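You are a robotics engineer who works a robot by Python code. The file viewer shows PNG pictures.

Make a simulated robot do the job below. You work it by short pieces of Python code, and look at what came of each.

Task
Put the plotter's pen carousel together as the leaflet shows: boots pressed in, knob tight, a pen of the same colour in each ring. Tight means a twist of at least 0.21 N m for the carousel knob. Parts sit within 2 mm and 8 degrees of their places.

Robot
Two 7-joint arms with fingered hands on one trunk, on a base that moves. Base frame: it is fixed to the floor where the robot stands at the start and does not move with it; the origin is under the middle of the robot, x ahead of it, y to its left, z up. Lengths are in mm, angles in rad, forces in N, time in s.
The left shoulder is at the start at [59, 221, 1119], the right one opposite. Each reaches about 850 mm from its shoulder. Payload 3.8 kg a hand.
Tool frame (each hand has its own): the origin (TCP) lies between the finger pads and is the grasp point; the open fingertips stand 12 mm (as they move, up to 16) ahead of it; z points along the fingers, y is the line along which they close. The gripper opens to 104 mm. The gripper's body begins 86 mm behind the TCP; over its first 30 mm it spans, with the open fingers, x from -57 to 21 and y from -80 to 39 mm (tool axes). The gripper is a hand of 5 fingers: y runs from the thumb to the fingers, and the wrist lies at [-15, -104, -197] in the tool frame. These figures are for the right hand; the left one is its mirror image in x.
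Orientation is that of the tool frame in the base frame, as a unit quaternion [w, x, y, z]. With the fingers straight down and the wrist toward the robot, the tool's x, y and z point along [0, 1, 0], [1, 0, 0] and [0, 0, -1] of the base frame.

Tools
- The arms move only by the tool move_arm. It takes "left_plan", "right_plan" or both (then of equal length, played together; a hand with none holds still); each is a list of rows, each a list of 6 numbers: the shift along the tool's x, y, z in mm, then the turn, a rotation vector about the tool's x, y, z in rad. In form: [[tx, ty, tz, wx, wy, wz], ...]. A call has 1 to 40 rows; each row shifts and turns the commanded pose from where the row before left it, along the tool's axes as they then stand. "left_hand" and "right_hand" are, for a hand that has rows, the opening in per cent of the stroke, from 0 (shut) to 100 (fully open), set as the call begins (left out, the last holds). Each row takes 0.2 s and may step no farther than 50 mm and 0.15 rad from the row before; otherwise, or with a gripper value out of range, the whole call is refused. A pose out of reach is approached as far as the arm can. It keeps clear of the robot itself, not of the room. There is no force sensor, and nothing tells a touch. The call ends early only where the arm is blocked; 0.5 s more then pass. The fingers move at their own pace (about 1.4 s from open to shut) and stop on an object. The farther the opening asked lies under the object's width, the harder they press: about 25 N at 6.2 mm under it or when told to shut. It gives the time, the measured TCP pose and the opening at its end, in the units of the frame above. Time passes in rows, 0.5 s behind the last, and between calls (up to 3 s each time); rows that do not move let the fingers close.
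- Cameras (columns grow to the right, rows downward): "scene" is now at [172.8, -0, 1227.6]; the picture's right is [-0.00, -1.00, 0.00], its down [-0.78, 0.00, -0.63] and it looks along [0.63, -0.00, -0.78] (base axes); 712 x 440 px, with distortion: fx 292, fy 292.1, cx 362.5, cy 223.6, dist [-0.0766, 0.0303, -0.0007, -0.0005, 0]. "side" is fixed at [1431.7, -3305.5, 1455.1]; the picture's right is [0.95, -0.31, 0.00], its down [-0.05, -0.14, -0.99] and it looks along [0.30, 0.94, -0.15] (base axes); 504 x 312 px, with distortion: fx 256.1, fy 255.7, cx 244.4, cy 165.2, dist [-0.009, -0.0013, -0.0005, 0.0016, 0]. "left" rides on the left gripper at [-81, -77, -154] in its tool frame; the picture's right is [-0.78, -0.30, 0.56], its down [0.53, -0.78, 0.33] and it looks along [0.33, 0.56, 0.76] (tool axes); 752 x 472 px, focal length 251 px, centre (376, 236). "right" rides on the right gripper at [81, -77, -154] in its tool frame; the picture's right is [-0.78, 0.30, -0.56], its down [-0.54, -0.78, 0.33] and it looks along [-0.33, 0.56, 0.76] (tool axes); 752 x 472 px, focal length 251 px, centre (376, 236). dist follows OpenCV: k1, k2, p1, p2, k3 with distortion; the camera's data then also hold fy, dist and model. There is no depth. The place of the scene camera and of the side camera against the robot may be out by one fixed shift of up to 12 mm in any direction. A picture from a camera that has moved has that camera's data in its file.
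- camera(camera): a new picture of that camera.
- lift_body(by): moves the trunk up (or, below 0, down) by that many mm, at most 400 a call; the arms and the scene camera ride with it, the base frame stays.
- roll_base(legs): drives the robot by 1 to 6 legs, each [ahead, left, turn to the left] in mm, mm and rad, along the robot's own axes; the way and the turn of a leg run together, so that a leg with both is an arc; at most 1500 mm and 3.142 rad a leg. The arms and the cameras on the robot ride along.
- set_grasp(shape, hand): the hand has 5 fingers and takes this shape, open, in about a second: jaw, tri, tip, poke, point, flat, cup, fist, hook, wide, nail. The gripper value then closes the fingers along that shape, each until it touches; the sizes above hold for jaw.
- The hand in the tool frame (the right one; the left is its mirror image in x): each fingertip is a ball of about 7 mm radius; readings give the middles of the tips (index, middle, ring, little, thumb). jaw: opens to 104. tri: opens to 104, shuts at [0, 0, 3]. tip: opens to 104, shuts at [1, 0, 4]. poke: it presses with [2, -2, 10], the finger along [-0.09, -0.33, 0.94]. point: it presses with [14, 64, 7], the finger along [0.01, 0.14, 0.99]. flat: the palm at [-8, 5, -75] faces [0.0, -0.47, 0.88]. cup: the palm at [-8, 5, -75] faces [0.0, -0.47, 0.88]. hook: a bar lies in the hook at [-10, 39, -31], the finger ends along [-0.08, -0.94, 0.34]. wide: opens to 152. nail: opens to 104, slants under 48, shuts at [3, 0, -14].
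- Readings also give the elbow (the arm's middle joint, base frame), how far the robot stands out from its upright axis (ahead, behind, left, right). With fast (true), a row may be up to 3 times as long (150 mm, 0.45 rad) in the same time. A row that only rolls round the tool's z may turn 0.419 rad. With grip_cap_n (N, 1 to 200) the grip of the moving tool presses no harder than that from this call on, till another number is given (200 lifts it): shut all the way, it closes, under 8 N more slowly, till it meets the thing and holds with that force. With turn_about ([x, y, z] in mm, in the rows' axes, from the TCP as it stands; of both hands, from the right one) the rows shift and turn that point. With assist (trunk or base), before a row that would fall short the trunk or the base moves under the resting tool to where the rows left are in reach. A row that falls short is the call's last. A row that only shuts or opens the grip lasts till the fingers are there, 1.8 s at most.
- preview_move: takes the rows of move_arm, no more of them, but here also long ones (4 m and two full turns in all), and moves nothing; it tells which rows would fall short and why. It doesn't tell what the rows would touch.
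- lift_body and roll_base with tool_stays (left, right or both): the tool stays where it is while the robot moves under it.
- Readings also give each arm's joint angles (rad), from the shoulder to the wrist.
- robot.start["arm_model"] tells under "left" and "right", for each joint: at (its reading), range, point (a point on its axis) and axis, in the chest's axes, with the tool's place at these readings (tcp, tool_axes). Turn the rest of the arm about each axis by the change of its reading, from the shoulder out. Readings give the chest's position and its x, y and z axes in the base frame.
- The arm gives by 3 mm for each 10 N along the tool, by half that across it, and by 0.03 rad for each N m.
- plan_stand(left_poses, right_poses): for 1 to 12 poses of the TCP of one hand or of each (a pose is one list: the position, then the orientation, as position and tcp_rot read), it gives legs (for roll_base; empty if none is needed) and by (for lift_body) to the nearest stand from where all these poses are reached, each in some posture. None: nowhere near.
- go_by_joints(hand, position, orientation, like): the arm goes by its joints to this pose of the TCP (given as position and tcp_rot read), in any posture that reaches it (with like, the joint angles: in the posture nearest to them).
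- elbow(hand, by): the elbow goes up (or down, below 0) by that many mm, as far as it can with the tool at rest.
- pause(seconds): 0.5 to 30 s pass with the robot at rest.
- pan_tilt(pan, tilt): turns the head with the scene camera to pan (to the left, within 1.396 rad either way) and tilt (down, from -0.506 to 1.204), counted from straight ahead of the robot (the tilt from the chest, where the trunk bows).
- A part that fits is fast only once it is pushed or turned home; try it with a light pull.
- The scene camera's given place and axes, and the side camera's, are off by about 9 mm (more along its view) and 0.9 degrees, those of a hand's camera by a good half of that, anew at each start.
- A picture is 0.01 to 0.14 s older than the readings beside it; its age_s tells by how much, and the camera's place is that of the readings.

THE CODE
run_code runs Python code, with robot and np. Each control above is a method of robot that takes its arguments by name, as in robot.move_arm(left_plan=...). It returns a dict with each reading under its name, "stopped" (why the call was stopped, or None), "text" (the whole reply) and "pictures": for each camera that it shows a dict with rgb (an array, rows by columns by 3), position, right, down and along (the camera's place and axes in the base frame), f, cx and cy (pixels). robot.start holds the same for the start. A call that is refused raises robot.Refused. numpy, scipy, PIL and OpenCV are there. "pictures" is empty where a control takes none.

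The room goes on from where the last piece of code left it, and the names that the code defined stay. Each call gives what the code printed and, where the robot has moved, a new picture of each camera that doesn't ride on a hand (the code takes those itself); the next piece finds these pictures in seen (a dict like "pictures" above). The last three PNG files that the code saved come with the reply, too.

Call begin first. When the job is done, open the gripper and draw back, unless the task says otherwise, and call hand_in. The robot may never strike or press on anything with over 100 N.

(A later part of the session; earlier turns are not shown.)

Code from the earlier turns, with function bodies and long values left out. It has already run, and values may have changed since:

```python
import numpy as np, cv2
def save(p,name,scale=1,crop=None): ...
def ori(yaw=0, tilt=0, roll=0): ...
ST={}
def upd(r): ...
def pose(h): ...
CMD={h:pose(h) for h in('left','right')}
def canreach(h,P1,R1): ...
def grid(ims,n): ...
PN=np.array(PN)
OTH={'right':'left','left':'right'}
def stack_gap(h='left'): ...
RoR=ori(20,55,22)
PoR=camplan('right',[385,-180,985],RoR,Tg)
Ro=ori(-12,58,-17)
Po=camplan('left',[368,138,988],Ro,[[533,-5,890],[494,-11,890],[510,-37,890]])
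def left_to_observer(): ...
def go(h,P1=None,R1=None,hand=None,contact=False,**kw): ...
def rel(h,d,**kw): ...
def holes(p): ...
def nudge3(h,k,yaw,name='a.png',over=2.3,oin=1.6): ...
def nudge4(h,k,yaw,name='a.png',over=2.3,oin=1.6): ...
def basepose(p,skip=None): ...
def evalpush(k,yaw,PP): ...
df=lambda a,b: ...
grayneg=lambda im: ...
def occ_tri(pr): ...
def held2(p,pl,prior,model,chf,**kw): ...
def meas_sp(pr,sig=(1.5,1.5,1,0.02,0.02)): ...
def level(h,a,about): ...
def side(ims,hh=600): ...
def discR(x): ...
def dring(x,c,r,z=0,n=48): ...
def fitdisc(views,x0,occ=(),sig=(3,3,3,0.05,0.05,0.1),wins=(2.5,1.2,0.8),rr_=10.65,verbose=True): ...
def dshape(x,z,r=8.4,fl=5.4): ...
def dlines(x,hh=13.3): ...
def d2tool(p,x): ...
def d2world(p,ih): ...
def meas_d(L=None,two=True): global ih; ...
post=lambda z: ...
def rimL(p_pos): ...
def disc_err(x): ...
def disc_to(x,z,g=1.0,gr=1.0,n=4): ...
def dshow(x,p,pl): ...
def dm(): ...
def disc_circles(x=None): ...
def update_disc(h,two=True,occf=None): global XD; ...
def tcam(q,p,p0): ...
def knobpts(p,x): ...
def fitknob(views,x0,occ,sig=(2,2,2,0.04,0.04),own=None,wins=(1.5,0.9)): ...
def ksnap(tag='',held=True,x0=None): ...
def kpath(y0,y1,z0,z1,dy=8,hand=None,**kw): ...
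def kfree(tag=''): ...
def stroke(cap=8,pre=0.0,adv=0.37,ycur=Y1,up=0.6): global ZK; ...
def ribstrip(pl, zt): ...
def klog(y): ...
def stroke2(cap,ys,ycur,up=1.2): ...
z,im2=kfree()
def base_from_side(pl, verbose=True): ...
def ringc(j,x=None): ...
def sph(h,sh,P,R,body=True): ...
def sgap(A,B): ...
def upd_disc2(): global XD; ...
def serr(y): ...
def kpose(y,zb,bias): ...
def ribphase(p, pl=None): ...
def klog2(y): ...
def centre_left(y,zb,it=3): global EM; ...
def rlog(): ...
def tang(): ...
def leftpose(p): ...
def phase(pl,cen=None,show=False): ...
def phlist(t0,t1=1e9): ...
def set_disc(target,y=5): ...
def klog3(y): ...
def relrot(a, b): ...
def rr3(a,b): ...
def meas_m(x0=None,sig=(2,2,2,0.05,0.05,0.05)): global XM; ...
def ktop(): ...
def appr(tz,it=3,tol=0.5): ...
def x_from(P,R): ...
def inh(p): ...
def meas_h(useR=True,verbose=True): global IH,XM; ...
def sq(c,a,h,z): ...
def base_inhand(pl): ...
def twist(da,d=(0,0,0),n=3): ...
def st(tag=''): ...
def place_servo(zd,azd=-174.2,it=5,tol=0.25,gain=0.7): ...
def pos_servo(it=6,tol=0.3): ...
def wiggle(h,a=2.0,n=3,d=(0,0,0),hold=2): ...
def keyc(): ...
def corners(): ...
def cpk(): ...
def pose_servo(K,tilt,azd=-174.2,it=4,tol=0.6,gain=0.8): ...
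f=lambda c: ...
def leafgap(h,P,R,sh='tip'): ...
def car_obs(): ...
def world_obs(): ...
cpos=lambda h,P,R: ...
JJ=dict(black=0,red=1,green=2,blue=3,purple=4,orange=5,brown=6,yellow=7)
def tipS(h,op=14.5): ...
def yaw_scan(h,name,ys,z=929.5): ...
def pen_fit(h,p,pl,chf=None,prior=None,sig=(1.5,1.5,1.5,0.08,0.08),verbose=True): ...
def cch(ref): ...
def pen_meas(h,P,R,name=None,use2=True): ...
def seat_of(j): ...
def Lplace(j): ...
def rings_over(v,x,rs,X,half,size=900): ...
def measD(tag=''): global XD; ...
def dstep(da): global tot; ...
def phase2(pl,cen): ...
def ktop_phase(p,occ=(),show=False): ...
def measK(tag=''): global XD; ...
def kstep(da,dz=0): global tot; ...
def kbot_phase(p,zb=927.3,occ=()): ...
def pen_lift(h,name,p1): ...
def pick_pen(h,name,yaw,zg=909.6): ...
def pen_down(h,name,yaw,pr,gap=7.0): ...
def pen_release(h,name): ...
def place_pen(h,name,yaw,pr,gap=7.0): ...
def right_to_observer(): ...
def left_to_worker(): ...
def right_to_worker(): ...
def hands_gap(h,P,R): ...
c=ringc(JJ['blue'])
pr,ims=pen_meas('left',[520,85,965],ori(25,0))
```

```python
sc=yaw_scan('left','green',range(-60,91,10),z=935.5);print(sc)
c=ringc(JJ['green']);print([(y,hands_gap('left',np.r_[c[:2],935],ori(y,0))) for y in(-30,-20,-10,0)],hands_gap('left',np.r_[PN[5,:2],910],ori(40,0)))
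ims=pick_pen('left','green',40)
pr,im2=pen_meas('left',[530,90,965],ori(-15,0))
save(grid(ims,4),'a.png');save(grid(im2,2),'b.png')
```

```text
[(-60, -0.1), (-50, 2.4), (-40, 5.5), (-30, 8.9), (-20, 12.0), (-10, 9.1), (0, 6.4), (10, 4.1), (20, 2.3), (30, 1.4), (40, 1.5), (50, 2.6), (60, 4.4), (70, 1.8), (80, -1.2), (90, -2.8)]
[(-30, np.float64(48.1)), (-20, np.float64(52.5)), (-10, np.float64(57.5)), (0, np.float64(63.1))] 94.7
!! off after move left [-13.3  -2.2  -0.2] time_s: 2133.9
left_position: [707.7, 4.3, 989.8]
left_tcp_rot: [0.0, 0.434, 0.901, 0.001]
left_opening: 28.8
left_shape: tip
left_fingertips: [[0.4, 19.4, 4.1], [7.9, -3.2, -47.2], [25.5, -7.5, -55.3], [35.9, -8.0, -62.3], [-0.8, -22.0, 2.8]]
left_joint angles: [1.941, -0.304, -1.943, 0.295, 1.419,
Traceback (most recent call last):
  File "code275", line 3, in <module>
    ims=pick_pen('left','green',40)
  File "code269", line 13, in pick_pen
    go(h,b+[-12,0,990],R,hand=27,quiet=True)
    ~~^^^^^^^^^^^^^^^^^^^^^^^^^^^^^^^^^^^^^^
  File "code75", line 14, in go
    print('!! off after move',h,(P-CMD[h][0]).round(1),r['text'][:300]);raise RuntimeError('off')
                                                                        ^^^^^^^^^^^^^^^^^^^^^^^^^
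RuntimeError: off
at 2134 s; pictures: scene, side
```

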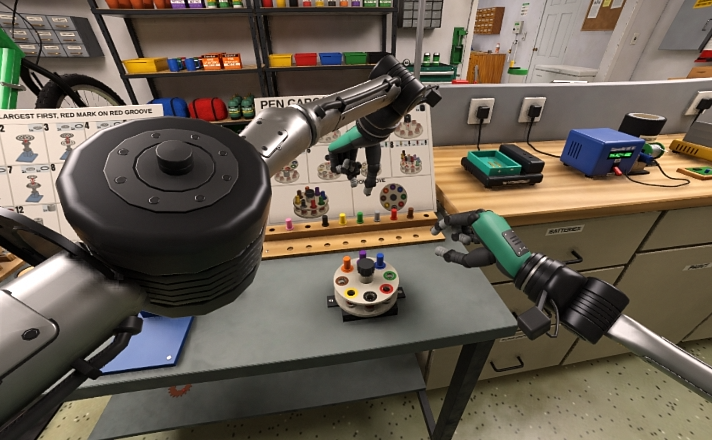

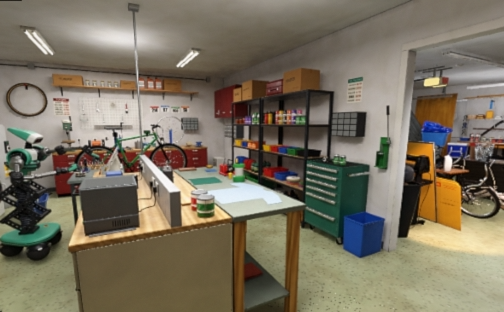

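```python
CMD['left']=(pose('left')[0],CMD['left'][1])
go('left',[690,10,990],ori(-15,0),quiet=True)
for y in(-30,-15,0,15): print(y,canreach('left',np.r_[PN[5,:2],990]+[-12,0,0],ori(y,0)),canreach('left',np.r_[PN[5,:2],909],ori(y,0)),canreach('left',np.r_[PN[4,:2],909],ori(y,0)))
ims=pick_pen('left','green',-15)
pr,im2=pen_meas('left',[540,90,965],ori(-18,0))
save(grid(ims,4),'a.png');save(grid(im2,2),'b.png')
```

```text
-30 True True True
-15 True True True
0 True True True
15 True True True
  servo it 2 e [0.3, -0.25, 0.1]
  colour [ 60. 149.  75.]
  servo it 2 e [0.14, -0.39, 0.36]
  closed 7.9 [-0.8, 11.7, 4.1] [0.7, -10.7, 2.4]
  top in tool [-0.84 -0.46 -2.17]
  pen top [-1.65  0.18 -2.17] axis [-3.1 -0.6] world tilt [-1.5 -2.8] n [49, 93]
at 2152 s; pictures: scene, side, a.png, b.png
```

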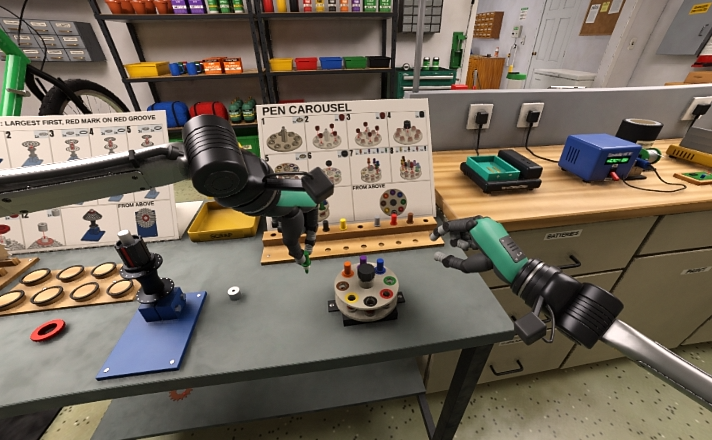

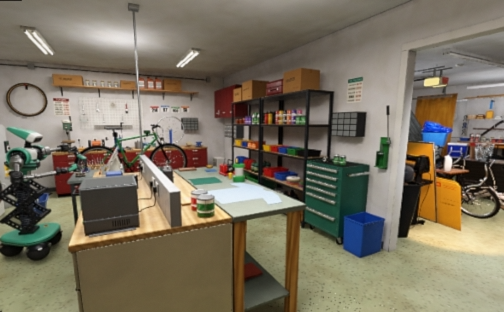

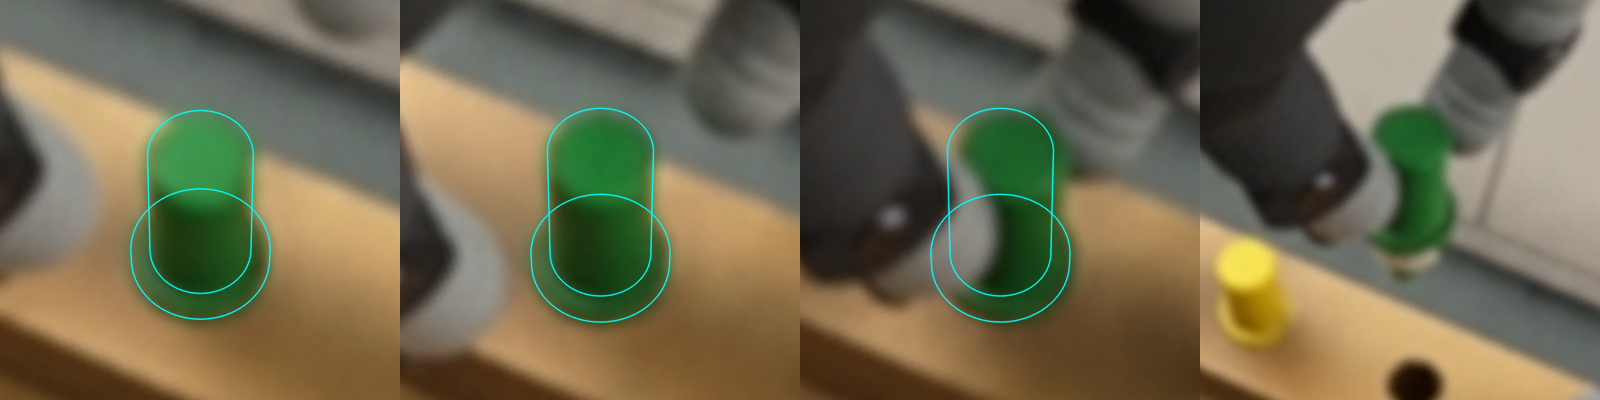

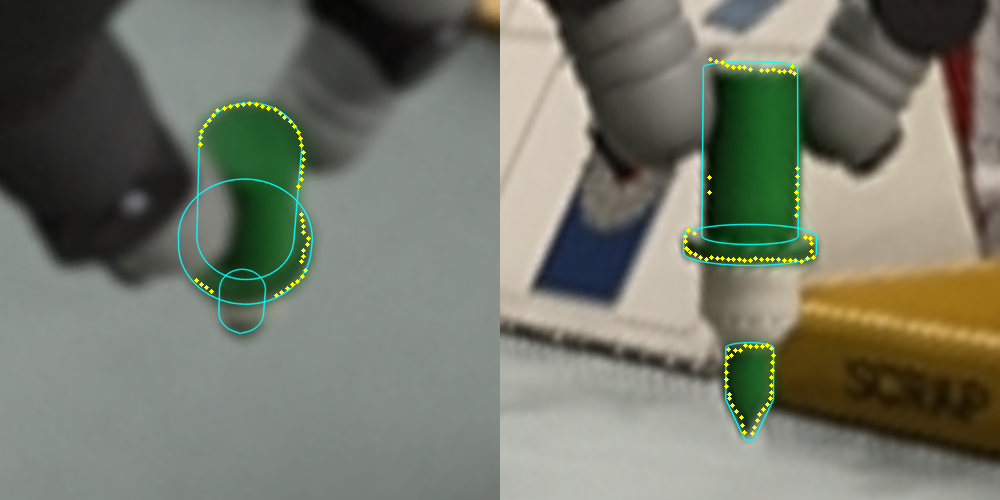

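```python
place_pen('left','green',-18,pr)
print(yaw_scan('left','yellow',range(-60,91,10),z=935.5))
```

```text
room 10.0
  servo it 1 e [0.01, -0.58, -0.49]
  servo it 0 e [0.13, -0.3, -0.9]
  final e [ 0.55 -0.04  0.11]
[(-60, 0.1), (-50, -2.2), (-40, -3.4), (-30, -3.5), (-20, -2.4), (-10, -0.2), (0, 3.2), (10, 6.9), (20, 10.7), (30, 14.2), (40, 16.9), (50, 19.4), (60, 19.2), (70, 16.4), (80, 12.9), (90, 9.4)]
at 2162 s; pictures: scene, side, a.png
```

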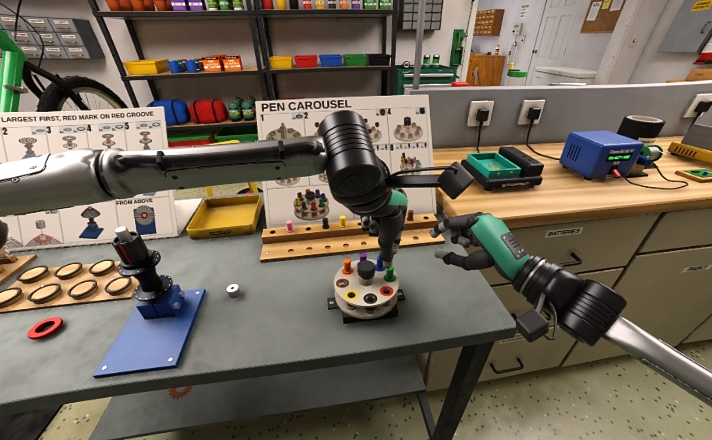

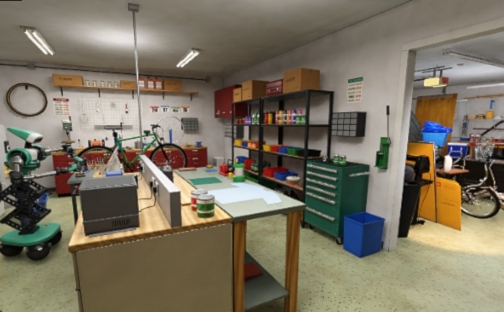

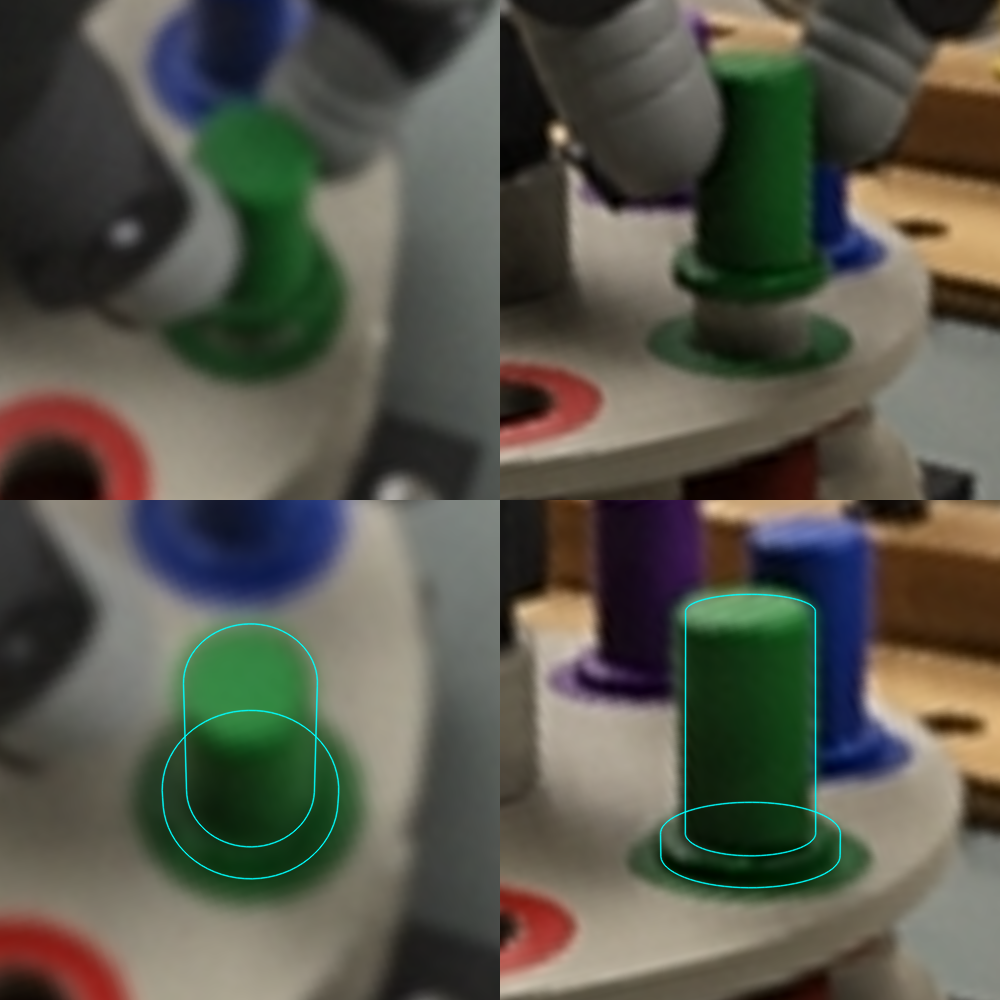

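```python
ims=pick_pen('left','yellow',0)
pr,im2=pen_meas('left',[500,85,965],ori(30,0))
save(grid(ims,4),'a.png');save(grid(im2,2),'b.png');print(stack_gap())
```

```text
servo it 2 e [-0.47, -0.41, -0.01]
  colour [234. 204.  52.]
  servo it 1 e [-0.29, -0.18, -0.07]
  closed 6.0 [-1.5, 9.7, 4.3] [-0.3, -11.9, 3.2]
  top in tool [-0.79 -1.17 -1.54]
  pen top [-2.56 -1.12 -2.53] axis [-1.   1.2] world tilt [ 1.8 -0.4] n [65, 132]
222
at 2179 s; pictures: scene, side, a.png, b.png
```

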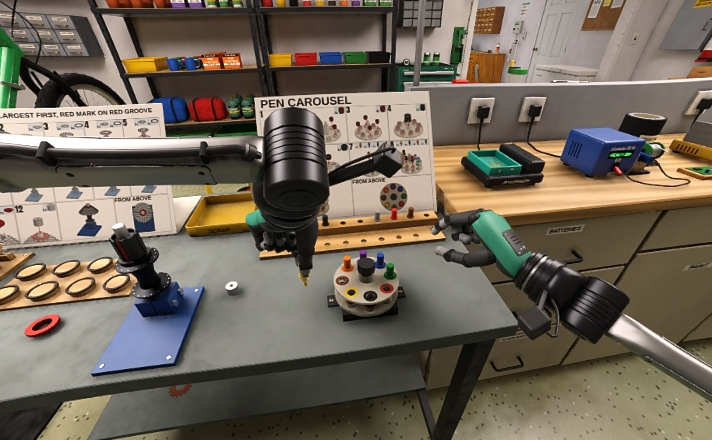

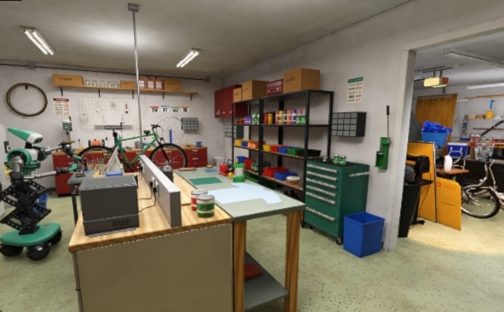

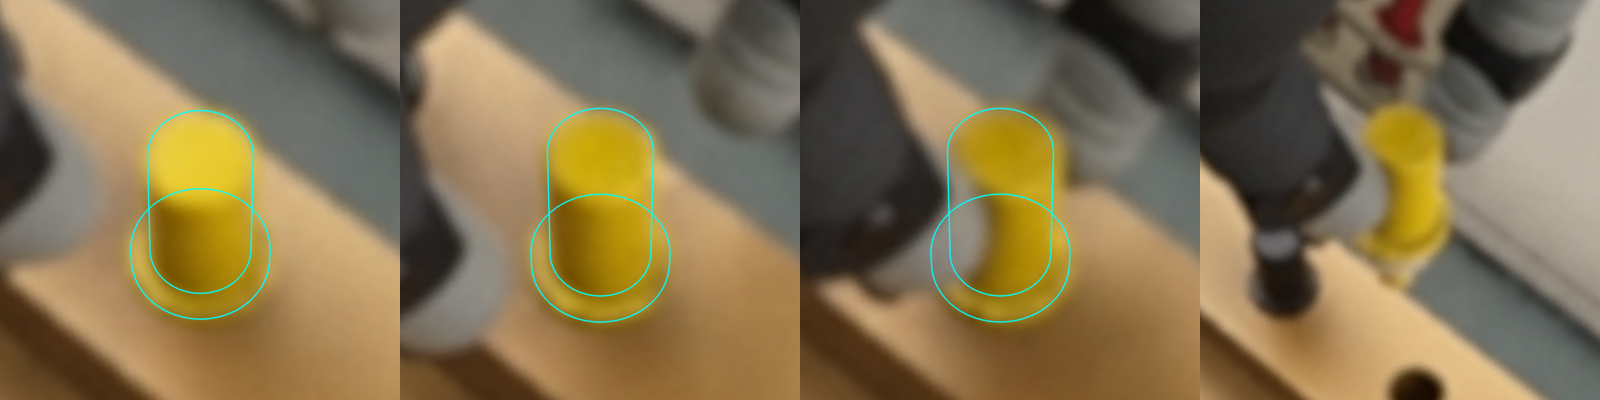

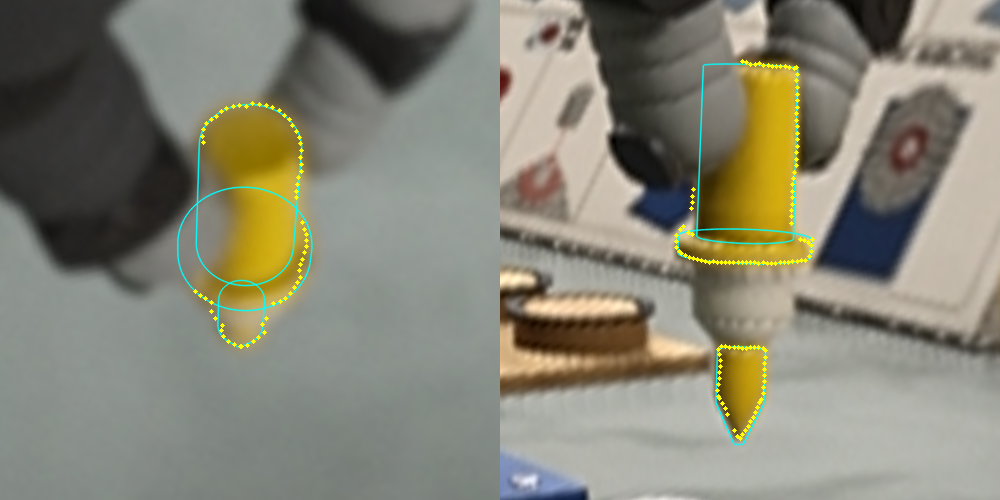

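```python
place_pen('left','yellow',30,pr)
print(yaw_scan('right','brown',range(-90,36,10),z=935.5))
```

```text
room 16.8
  servo it 2 e [-0.41, -0.66, 0.11]
  servo it 0 e [0.39, -0.15, -0.95]
  final e [0.51 0.57 0.23]
[(-90, -3.4), (-80, -3.5), (-70, -2.5), (-60, -0.3), (-50, 3.0), (-40, 3.7), (-30, 2.1), (-20, 1.4), (-10, 1.6), (0, 2.9), (10, 3.9), (20, 2.5), (30, 2.0)]
at 2189 s; pictures: scene, side, a.png
```

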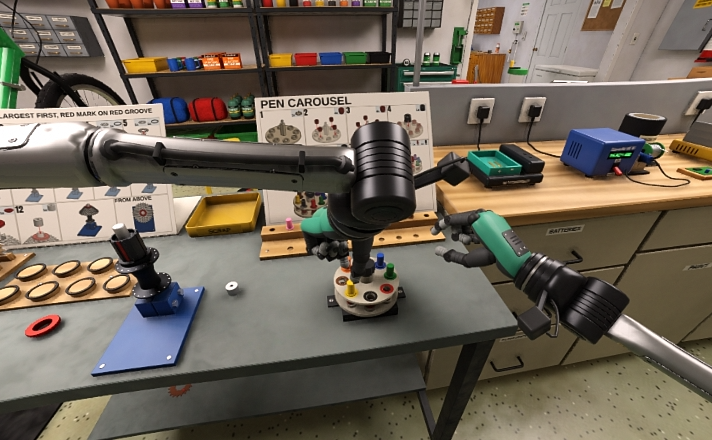

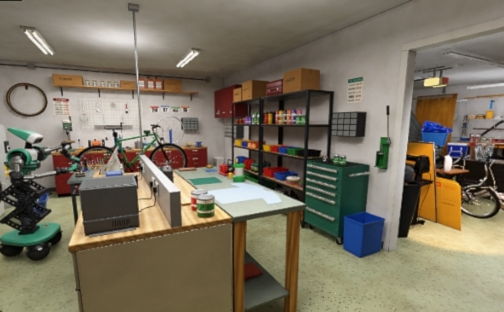

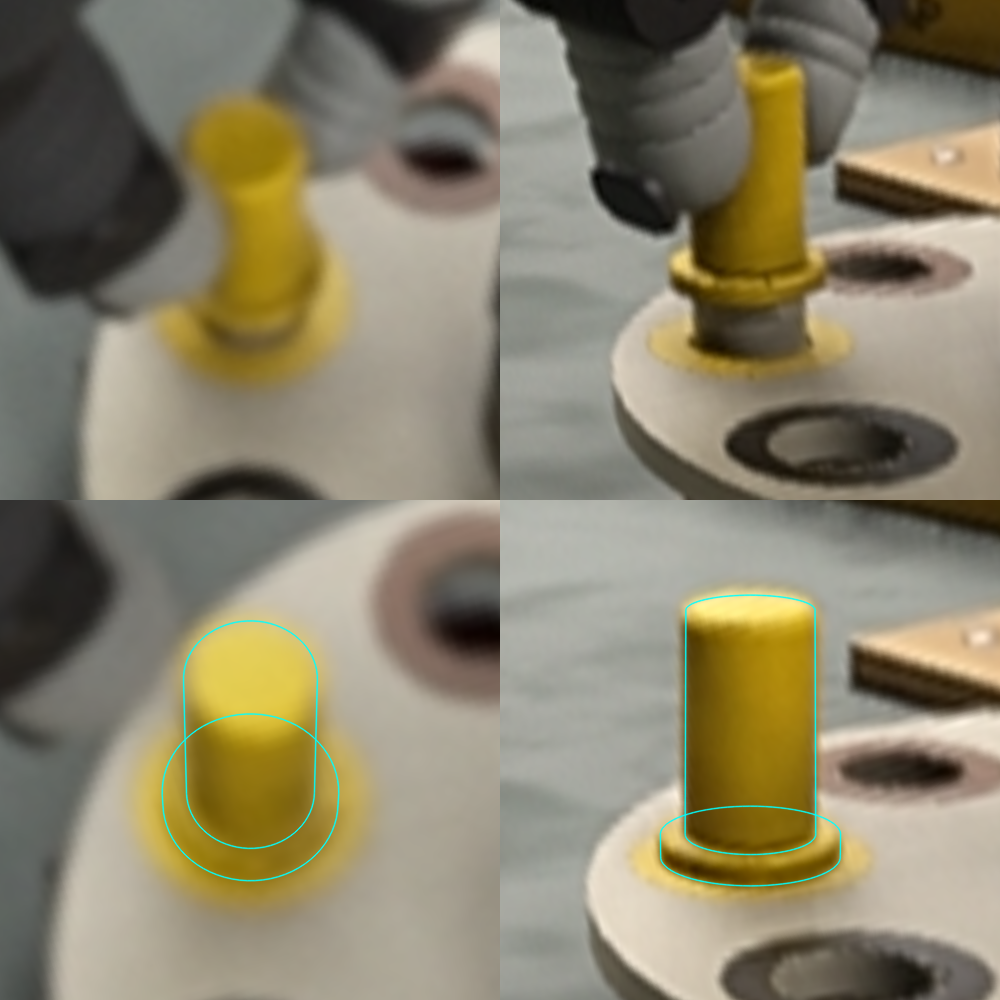

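```python
rel('left',[0,0,70],quiet=True);left_to_observer();right_to_worker()
c=ringc(JJ['brown']);print([(y,hands_gap('right',np.r_[c[:2],936],ori(y,0))) for y in(-42,10)],yaw_scan('right','brown',[-50,-46,-42,-38,6,10,14],z=937.5))
ims=pick_pen('right','brown',-25,zg=910)
pr,im2=pen_meas('right',[575,-100,960],ori(-43,0))
save(grid(ims,4),'a.png');save(grid(im2,2),'b.png')
```

```text
!! off after move left [4.7 4.8 1.2] time_s: 2192.1
left_position: [544.7, 174.8, 1131.2]
left_tcp_rot: [0.275, 0.75, 0.586, 0.138]
left_opening: 15.0
left_shape: tip
left_fingertips: [[-0.3, 16.8, 3.3], [9.1, -3.6, -46.7], [24.5, -7.1, -54.5], [35.9, -8.1, -61.9], [0.1, -18.2, 4.1]]
left_joint angles: [2.1, 1.333, -1.58, 2.253, 0.963,
Traceback (most recent call last):
  File "code280", line 1, in <module>
    rel('left',[0,0,70],quiet=True);left_to_observer();right_to_worker()
                                    ~~~~~~~~~~~~~~~~^^
  File "code71", line 5, in left_to_observer
    go('left',[540,170,1130],ori(-10,35,-8),quiet=True)
    ~~^^^^^^^^^^^^^^^^^^^^^^^^^^^^^^^^^^^^^^^^^^^^^^^^^
  File "code75", line 14, in go
    print('!! off after move',h,(P-CMD[h][0]).round(1),r['text'][:300]);raise RuntimeError('off')
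                                                                        ^^^^^^^^^^^^^^^^^^^^^^^^^
RuntimeError: off
at 2192 s; pictures: scene, side
```

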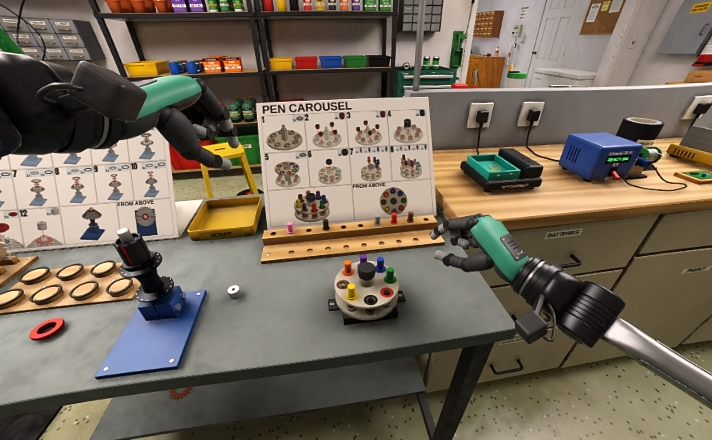

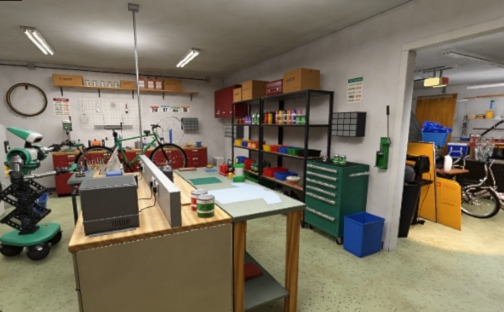

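```python
print(stack_gap(),ST['left_elbow'])
CMD['left']=(pose('left')[0],CMD['left'][1])
go('left',Po+[0,0,140],Ro,quiet=True);g=stack_gap();go('left',Po,Ro,step=25,quiet=True);print(g,stack_gap(),ST['left_elbow'])
right_to_worker()
c=ringc(JJ['brown']);print([(y,hands_gap('right',np.r_[c[:2],936],ori(y,0))) for y in(-42,10)],yaw_scan('right','brown',[-50,-46,-42,-38,6,10,14],z=937.5))
ims=pick_pen('right','brown',-25,zg=910)
pr,im2=pen_meas('right',[575,-100,960],ori(-43,0))
save(grid(ims,4),'a.png');save(grid(im2,2),'b.png')
```

```text
245 [151.1, 498.4, 1153.8]
166 153 [167.1, 490.4, 1067.5]
right worker [327.5, -337.3, 1102.1]
[(-42, np.float64(31.3)), (10, np.float64(73.2))] [(-50, 3.7), (-46, 5.1), (-42, 5.0), (-38, 4.3), (6, 4.8), (10, 5.0), (14, 4.4)]
  servo it 1 e [-0.14, 0.58, -0.59]
  colour [116.  72.  50.]
  servo it 1 e [0.05, 0.37, -0.56]
  closed 8.3 [1.8, 11.9, 3.5] [-0.2, -10.8, 2.7]
  top in tool [ 0.94 -1.2  -1.26]
  pen top [ 2.39 -0.41 -2.62] axis [2.2 1.5] world tilt [2.3 0.6] n [60, 29]
at 2216 s; pictures: scene, side, a.png, b.png
```

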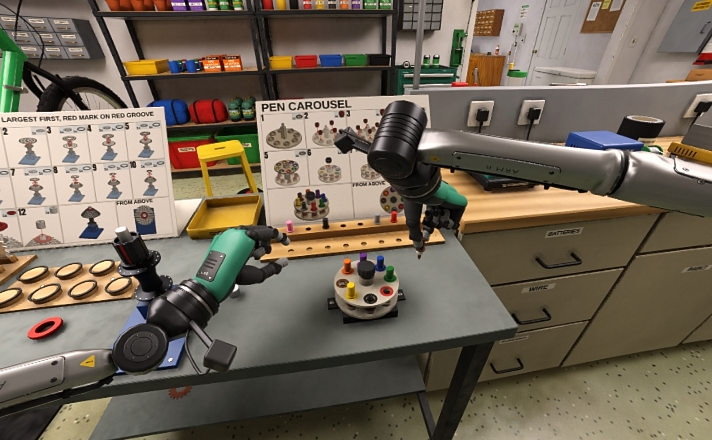

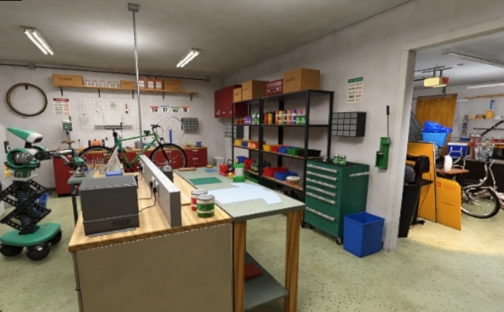

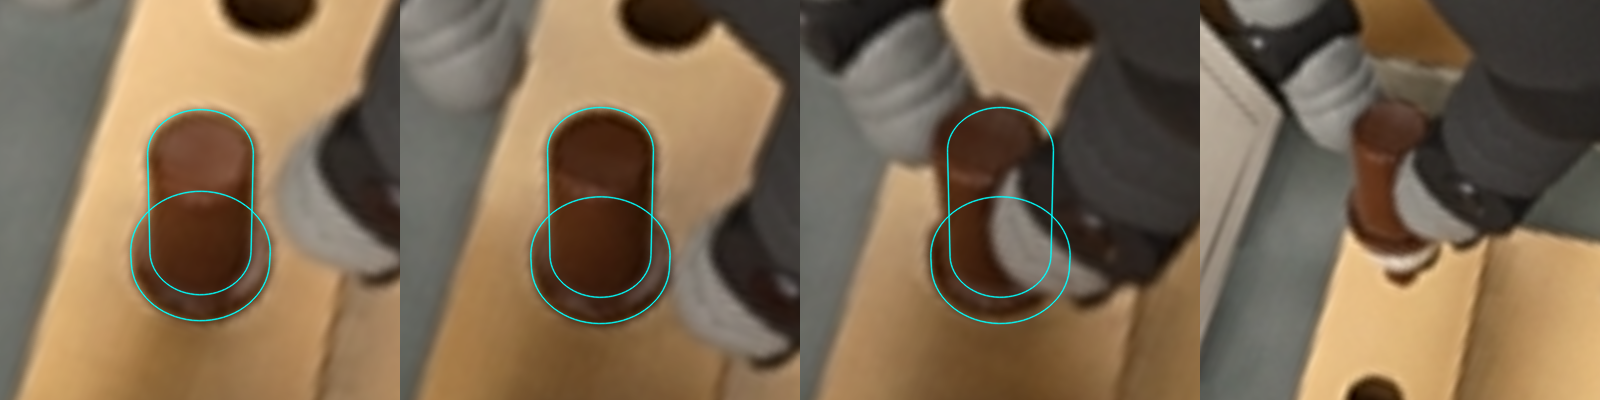

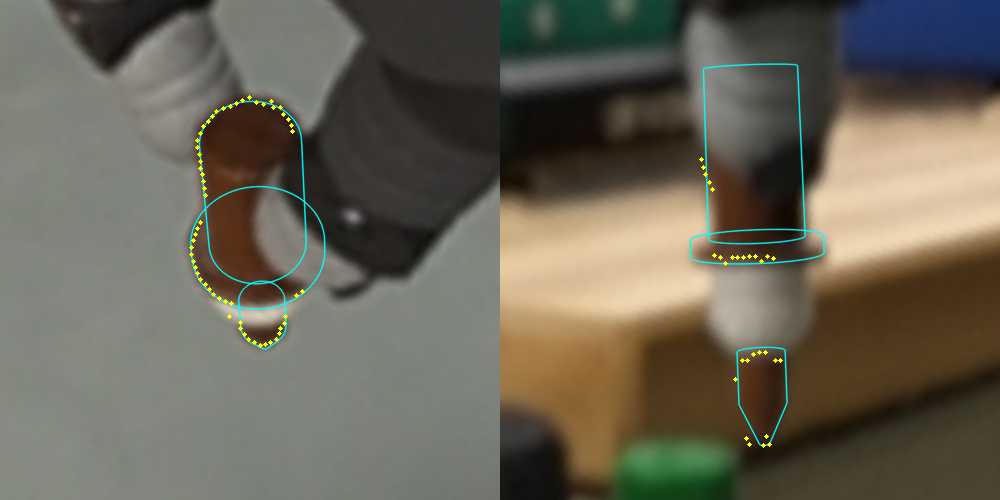

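```python
c=ringc(JJ['brown']);assert canreach('right',np.r_[c[:2],1005],ori(-44,0))
place_pen('right','brown',-44,pr,gap=8.3)
print(yaw_scan('right','red',range(-90,36,10),z=935.5))
```

```text
room 3.1
  servo it 1 e [0.15, 0.2, -1.17]
  servo it 0 e [0.05, 0.43, 0.13]
  final e [-0.06  0.16 -0.08]
[(-90, 3.9), (-80, 7.2), (-70, 10.6), (-60, 8.6), (-50, 6.0), (-40, 3.7), (-30, 2.1), (-20, 1.4), (-10, 1.6), (0, 2.9), (10, 4.8), (20, 1.9), (30, -1.1)]
at 2226 s; pictures: scene, side, a.png
```

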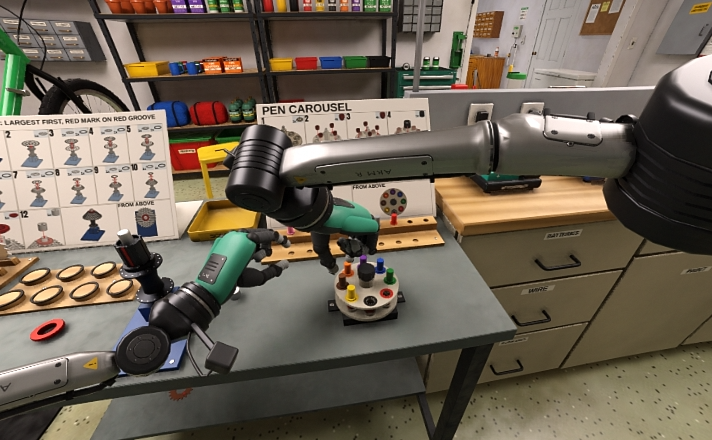

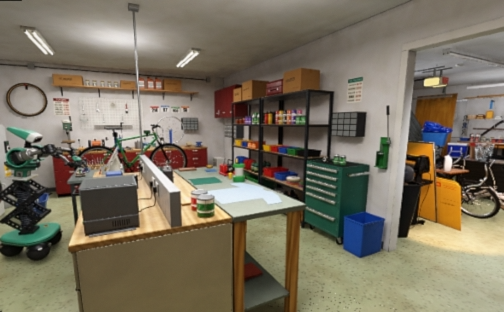

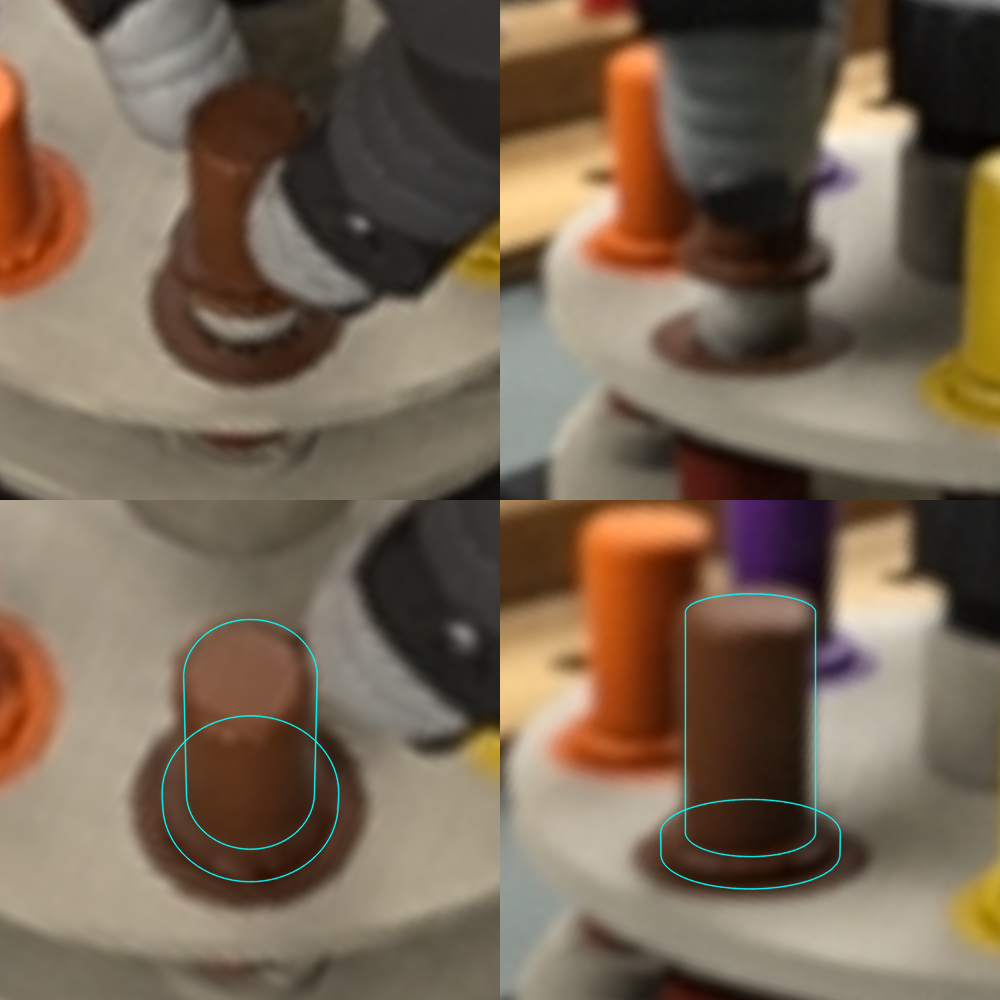

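```python
c=ringc(JJ['red']);print(hands_gap('right',np.r_[c[:2],936],ori(-62,0)))
ims=pick_pen('right','red',-25,zg=909.8)
assert canreach('right',[545,-105,1005],ori(-62,0))
pr,im2=pen_meas('right',[545,-105,960],ori(-62,0))
save(grid(ims,4),'a.png');save(grid(im2,2),'b.png');print(canreach('right',np.r_[c[:2],936],ori(-62,0)),ST['right_elbow'])
```

```text
74.3
  servo it 1 e [0.36, -0.14, 0.06]
  colour [212.  80.  74.]
  servo it 3 e [0.32, 0.14, 0.37]
  closed 7.4 [1.1, 11.7, 3.2] [0.2, -11.3, 3.4]
  top in tool [ 0.81 -0.94 -2.02]
  pen top [ 1.48 -0.01 -3.47] axis [1.4 2.2] world tilt [ 2.2 -1. ] n [61, 83]
True [319.9, -295.3, 1231.4]
at 2244 s; pictures: scene, side, a.png, b.png
```

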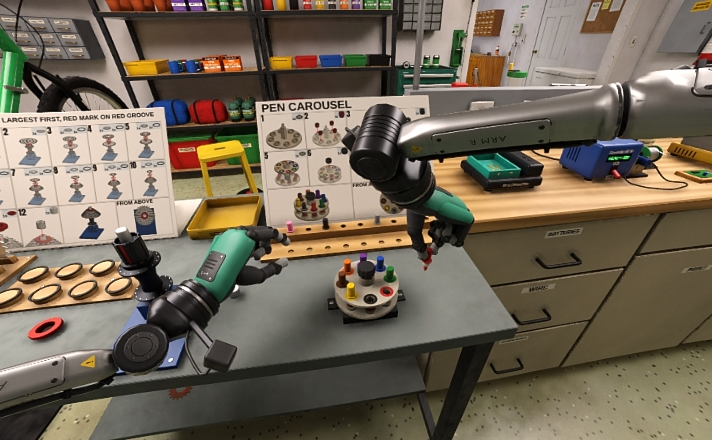

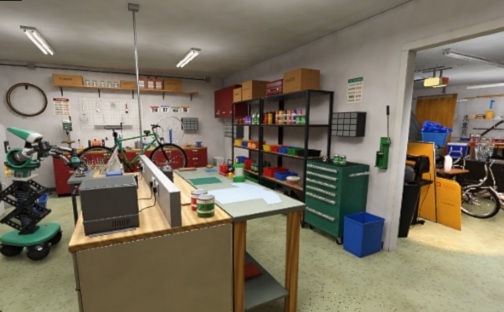

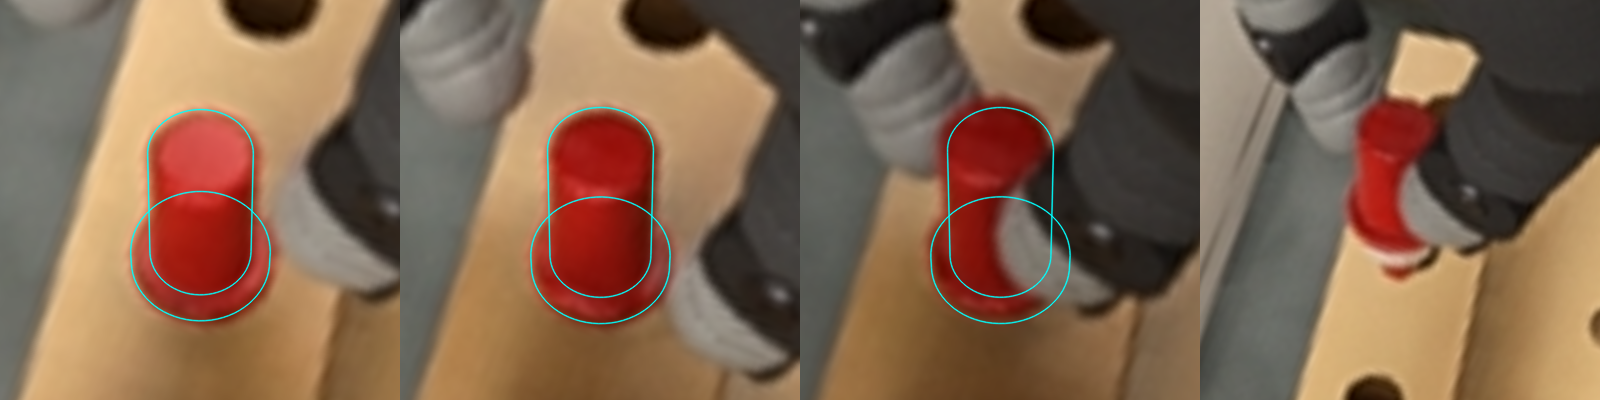

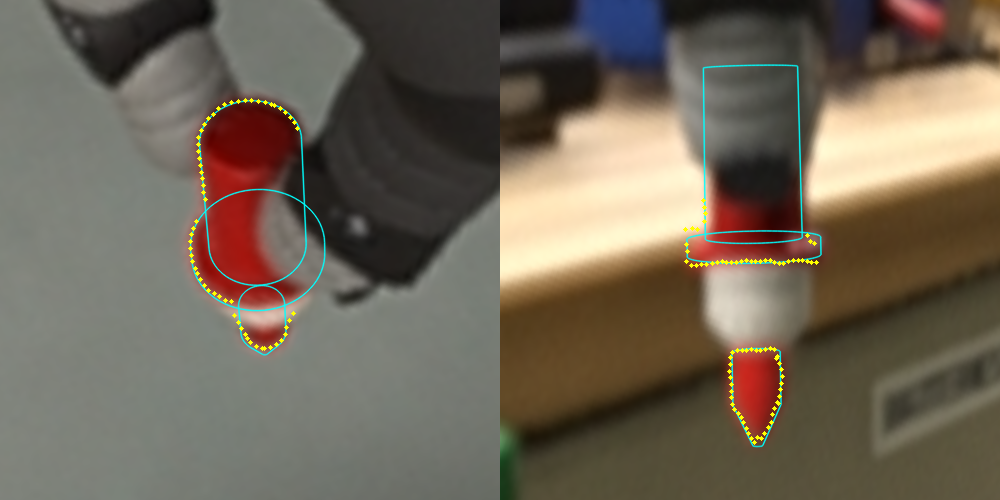

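```python
place_pen('right','red',-62,pr)
print(yaw_scan('left','black',range(-60,91,5),z=937))
```

```text
room 10.3
  servo it 1 e [0.06, -0.43, -1.09]
  servo it 2 e [-0.07, -0.49, 0.23]
  final e [-0.82  0.55 -0.51]
[(-60, 2.2), (-55, 2.2), (-50, 2.3), (-45, 2.7), (-40, 3.3), (-35, 4.1), (-30, 5.1), (-25, 4.1), (-20, 2.5), (-15, 1.0), (-10, -0.4), (-5, -1.5), (0, -2.3), (5, -2.8), (10, -3.0), (15, -2.9), (20, -2.5), (25, -1.8), (30, -0.8), (35, 0.5), (40, 1.9), (45, 3.5), (50, 5.3), (55, 4.7), (60, 3.8), (65, 3.1), (70, 2.6), (75, 2.2), (80, 2.2), (85, 2.3), (90, 2.7)]
at 2255 s; pictures: scene, side, a.png
```

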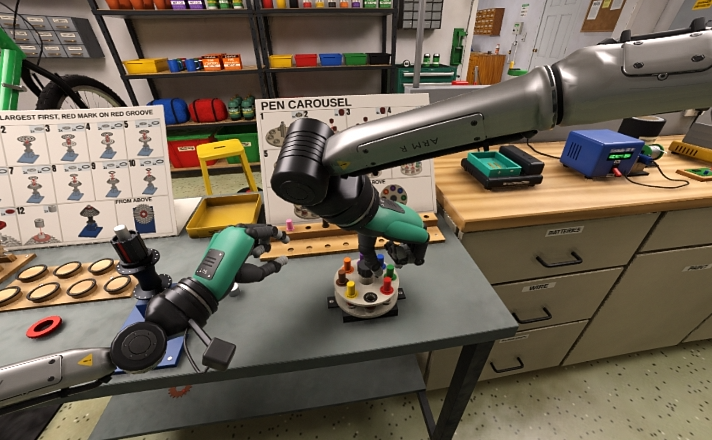

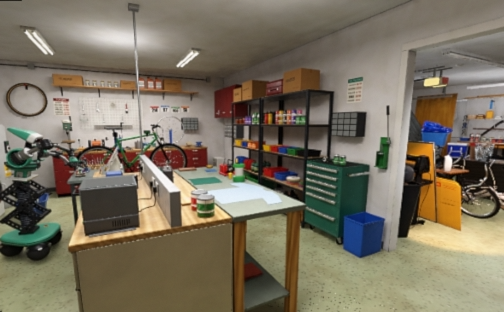

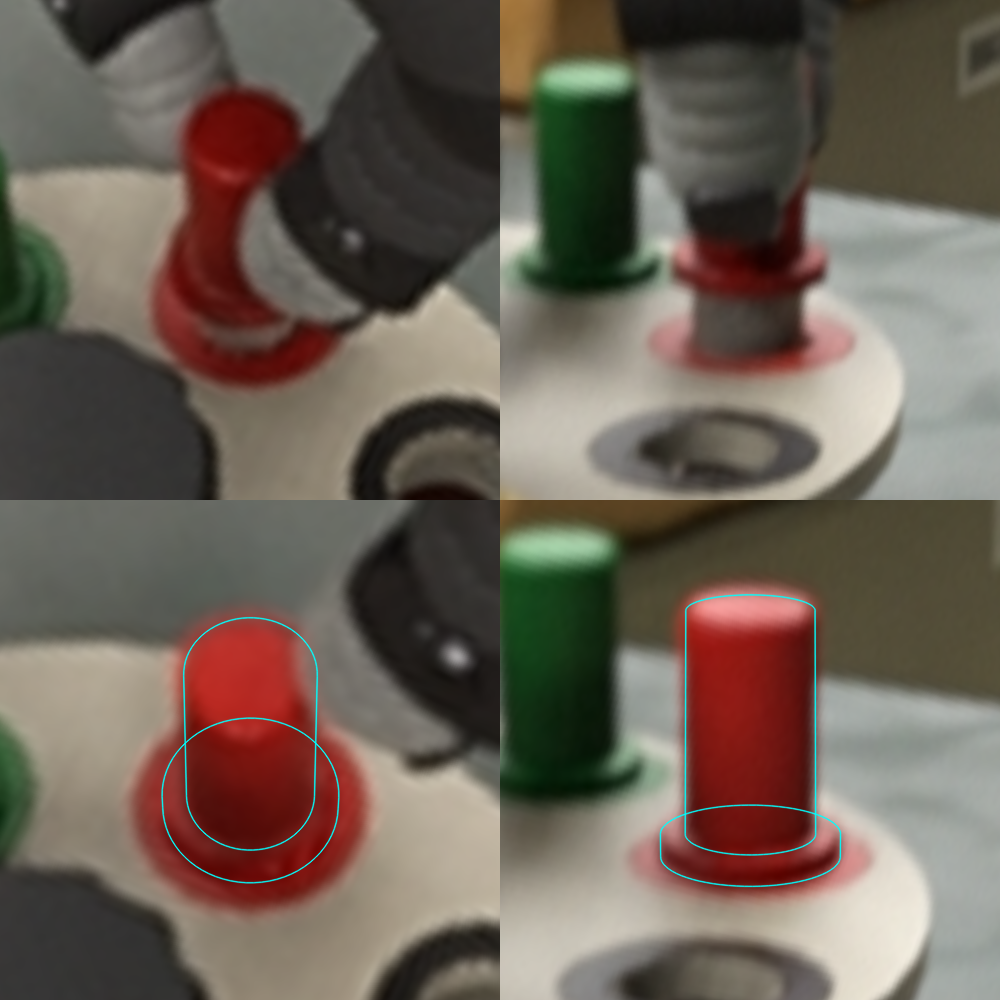

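```python
CMD['right']=(pose('right')[0],CMD['right'][1])
right_to_observer();left_to_worker()
ims=pick_pen('left','black',0,zg=910)
pr,im2=pen_meas('left',[520,90,965],ori(-29,0),name='black')
save(grid(ims,4),'a.png');save(grid(im2,2),'b.png');print(stack_gap())
```

```text
right observer [127.5, -457.7, 956.3]
left worker 161 279 [254.7, 370.4, 1281.1]
  servo it 2 e [0.56, -0.46, -0.54]
  colour [69. 67. 67.]
  servo it 2 e [0.34, 0.17, 0.46]
  closed 9.4 [-1.0, 10.6, 4.0] [0.0, -12.2, 2.8]
  top in tool [-0.44 -0.14 -1.61]
  pen top [-1.4  -0.12 -1.49] axis [-1.5  0.4] world tilt [-0.3 -1.6] n [61, 117]
205
at 2286 s; pictures: scene, side, a.png, b.png
```

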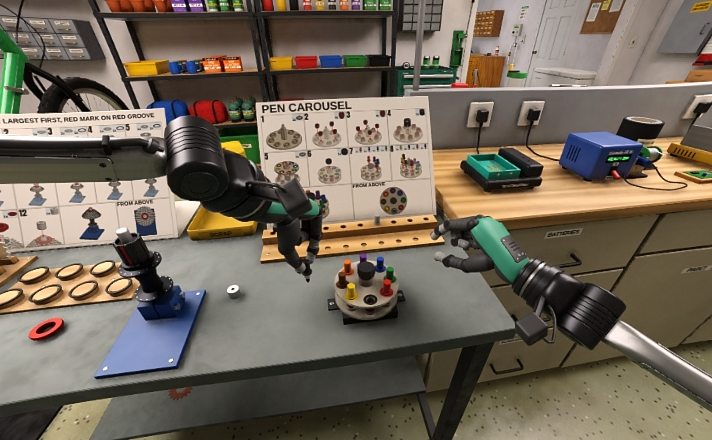

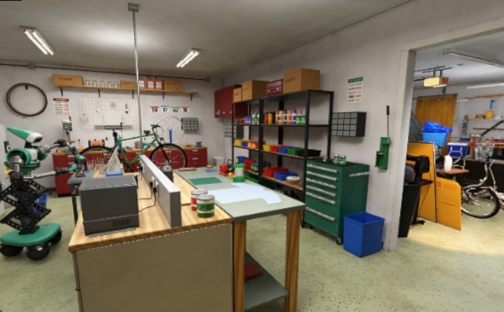

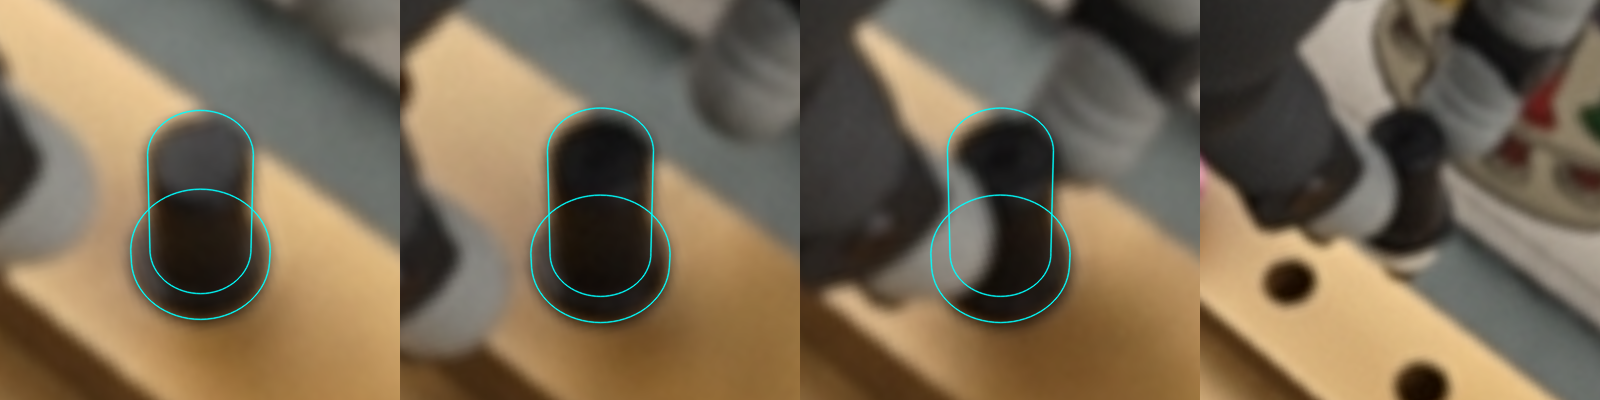

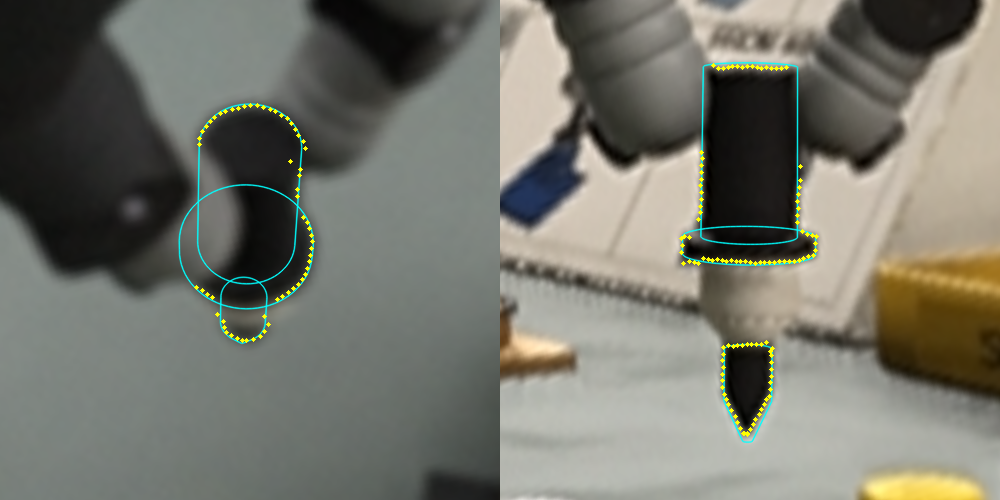

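```python
c=ringc(JJ['black']);assert canreach('left',np.r_[c[:2],938],ori(-29,0));print(hands_gap('left',np.r_[c[:2],938],ori(-29,0)))
place_pen('left','black',-29,pr,gap=8.0)
```

```text
97.0
  room 4.0
  servo it 1 e [0.67, 0.31, -0.1]
  servo it 0 e [-0.29, 0.14, -0.98]
  final e [-0.38 -0.11  0.22]
at 2296 s; pictures: scene, side, a.png
```

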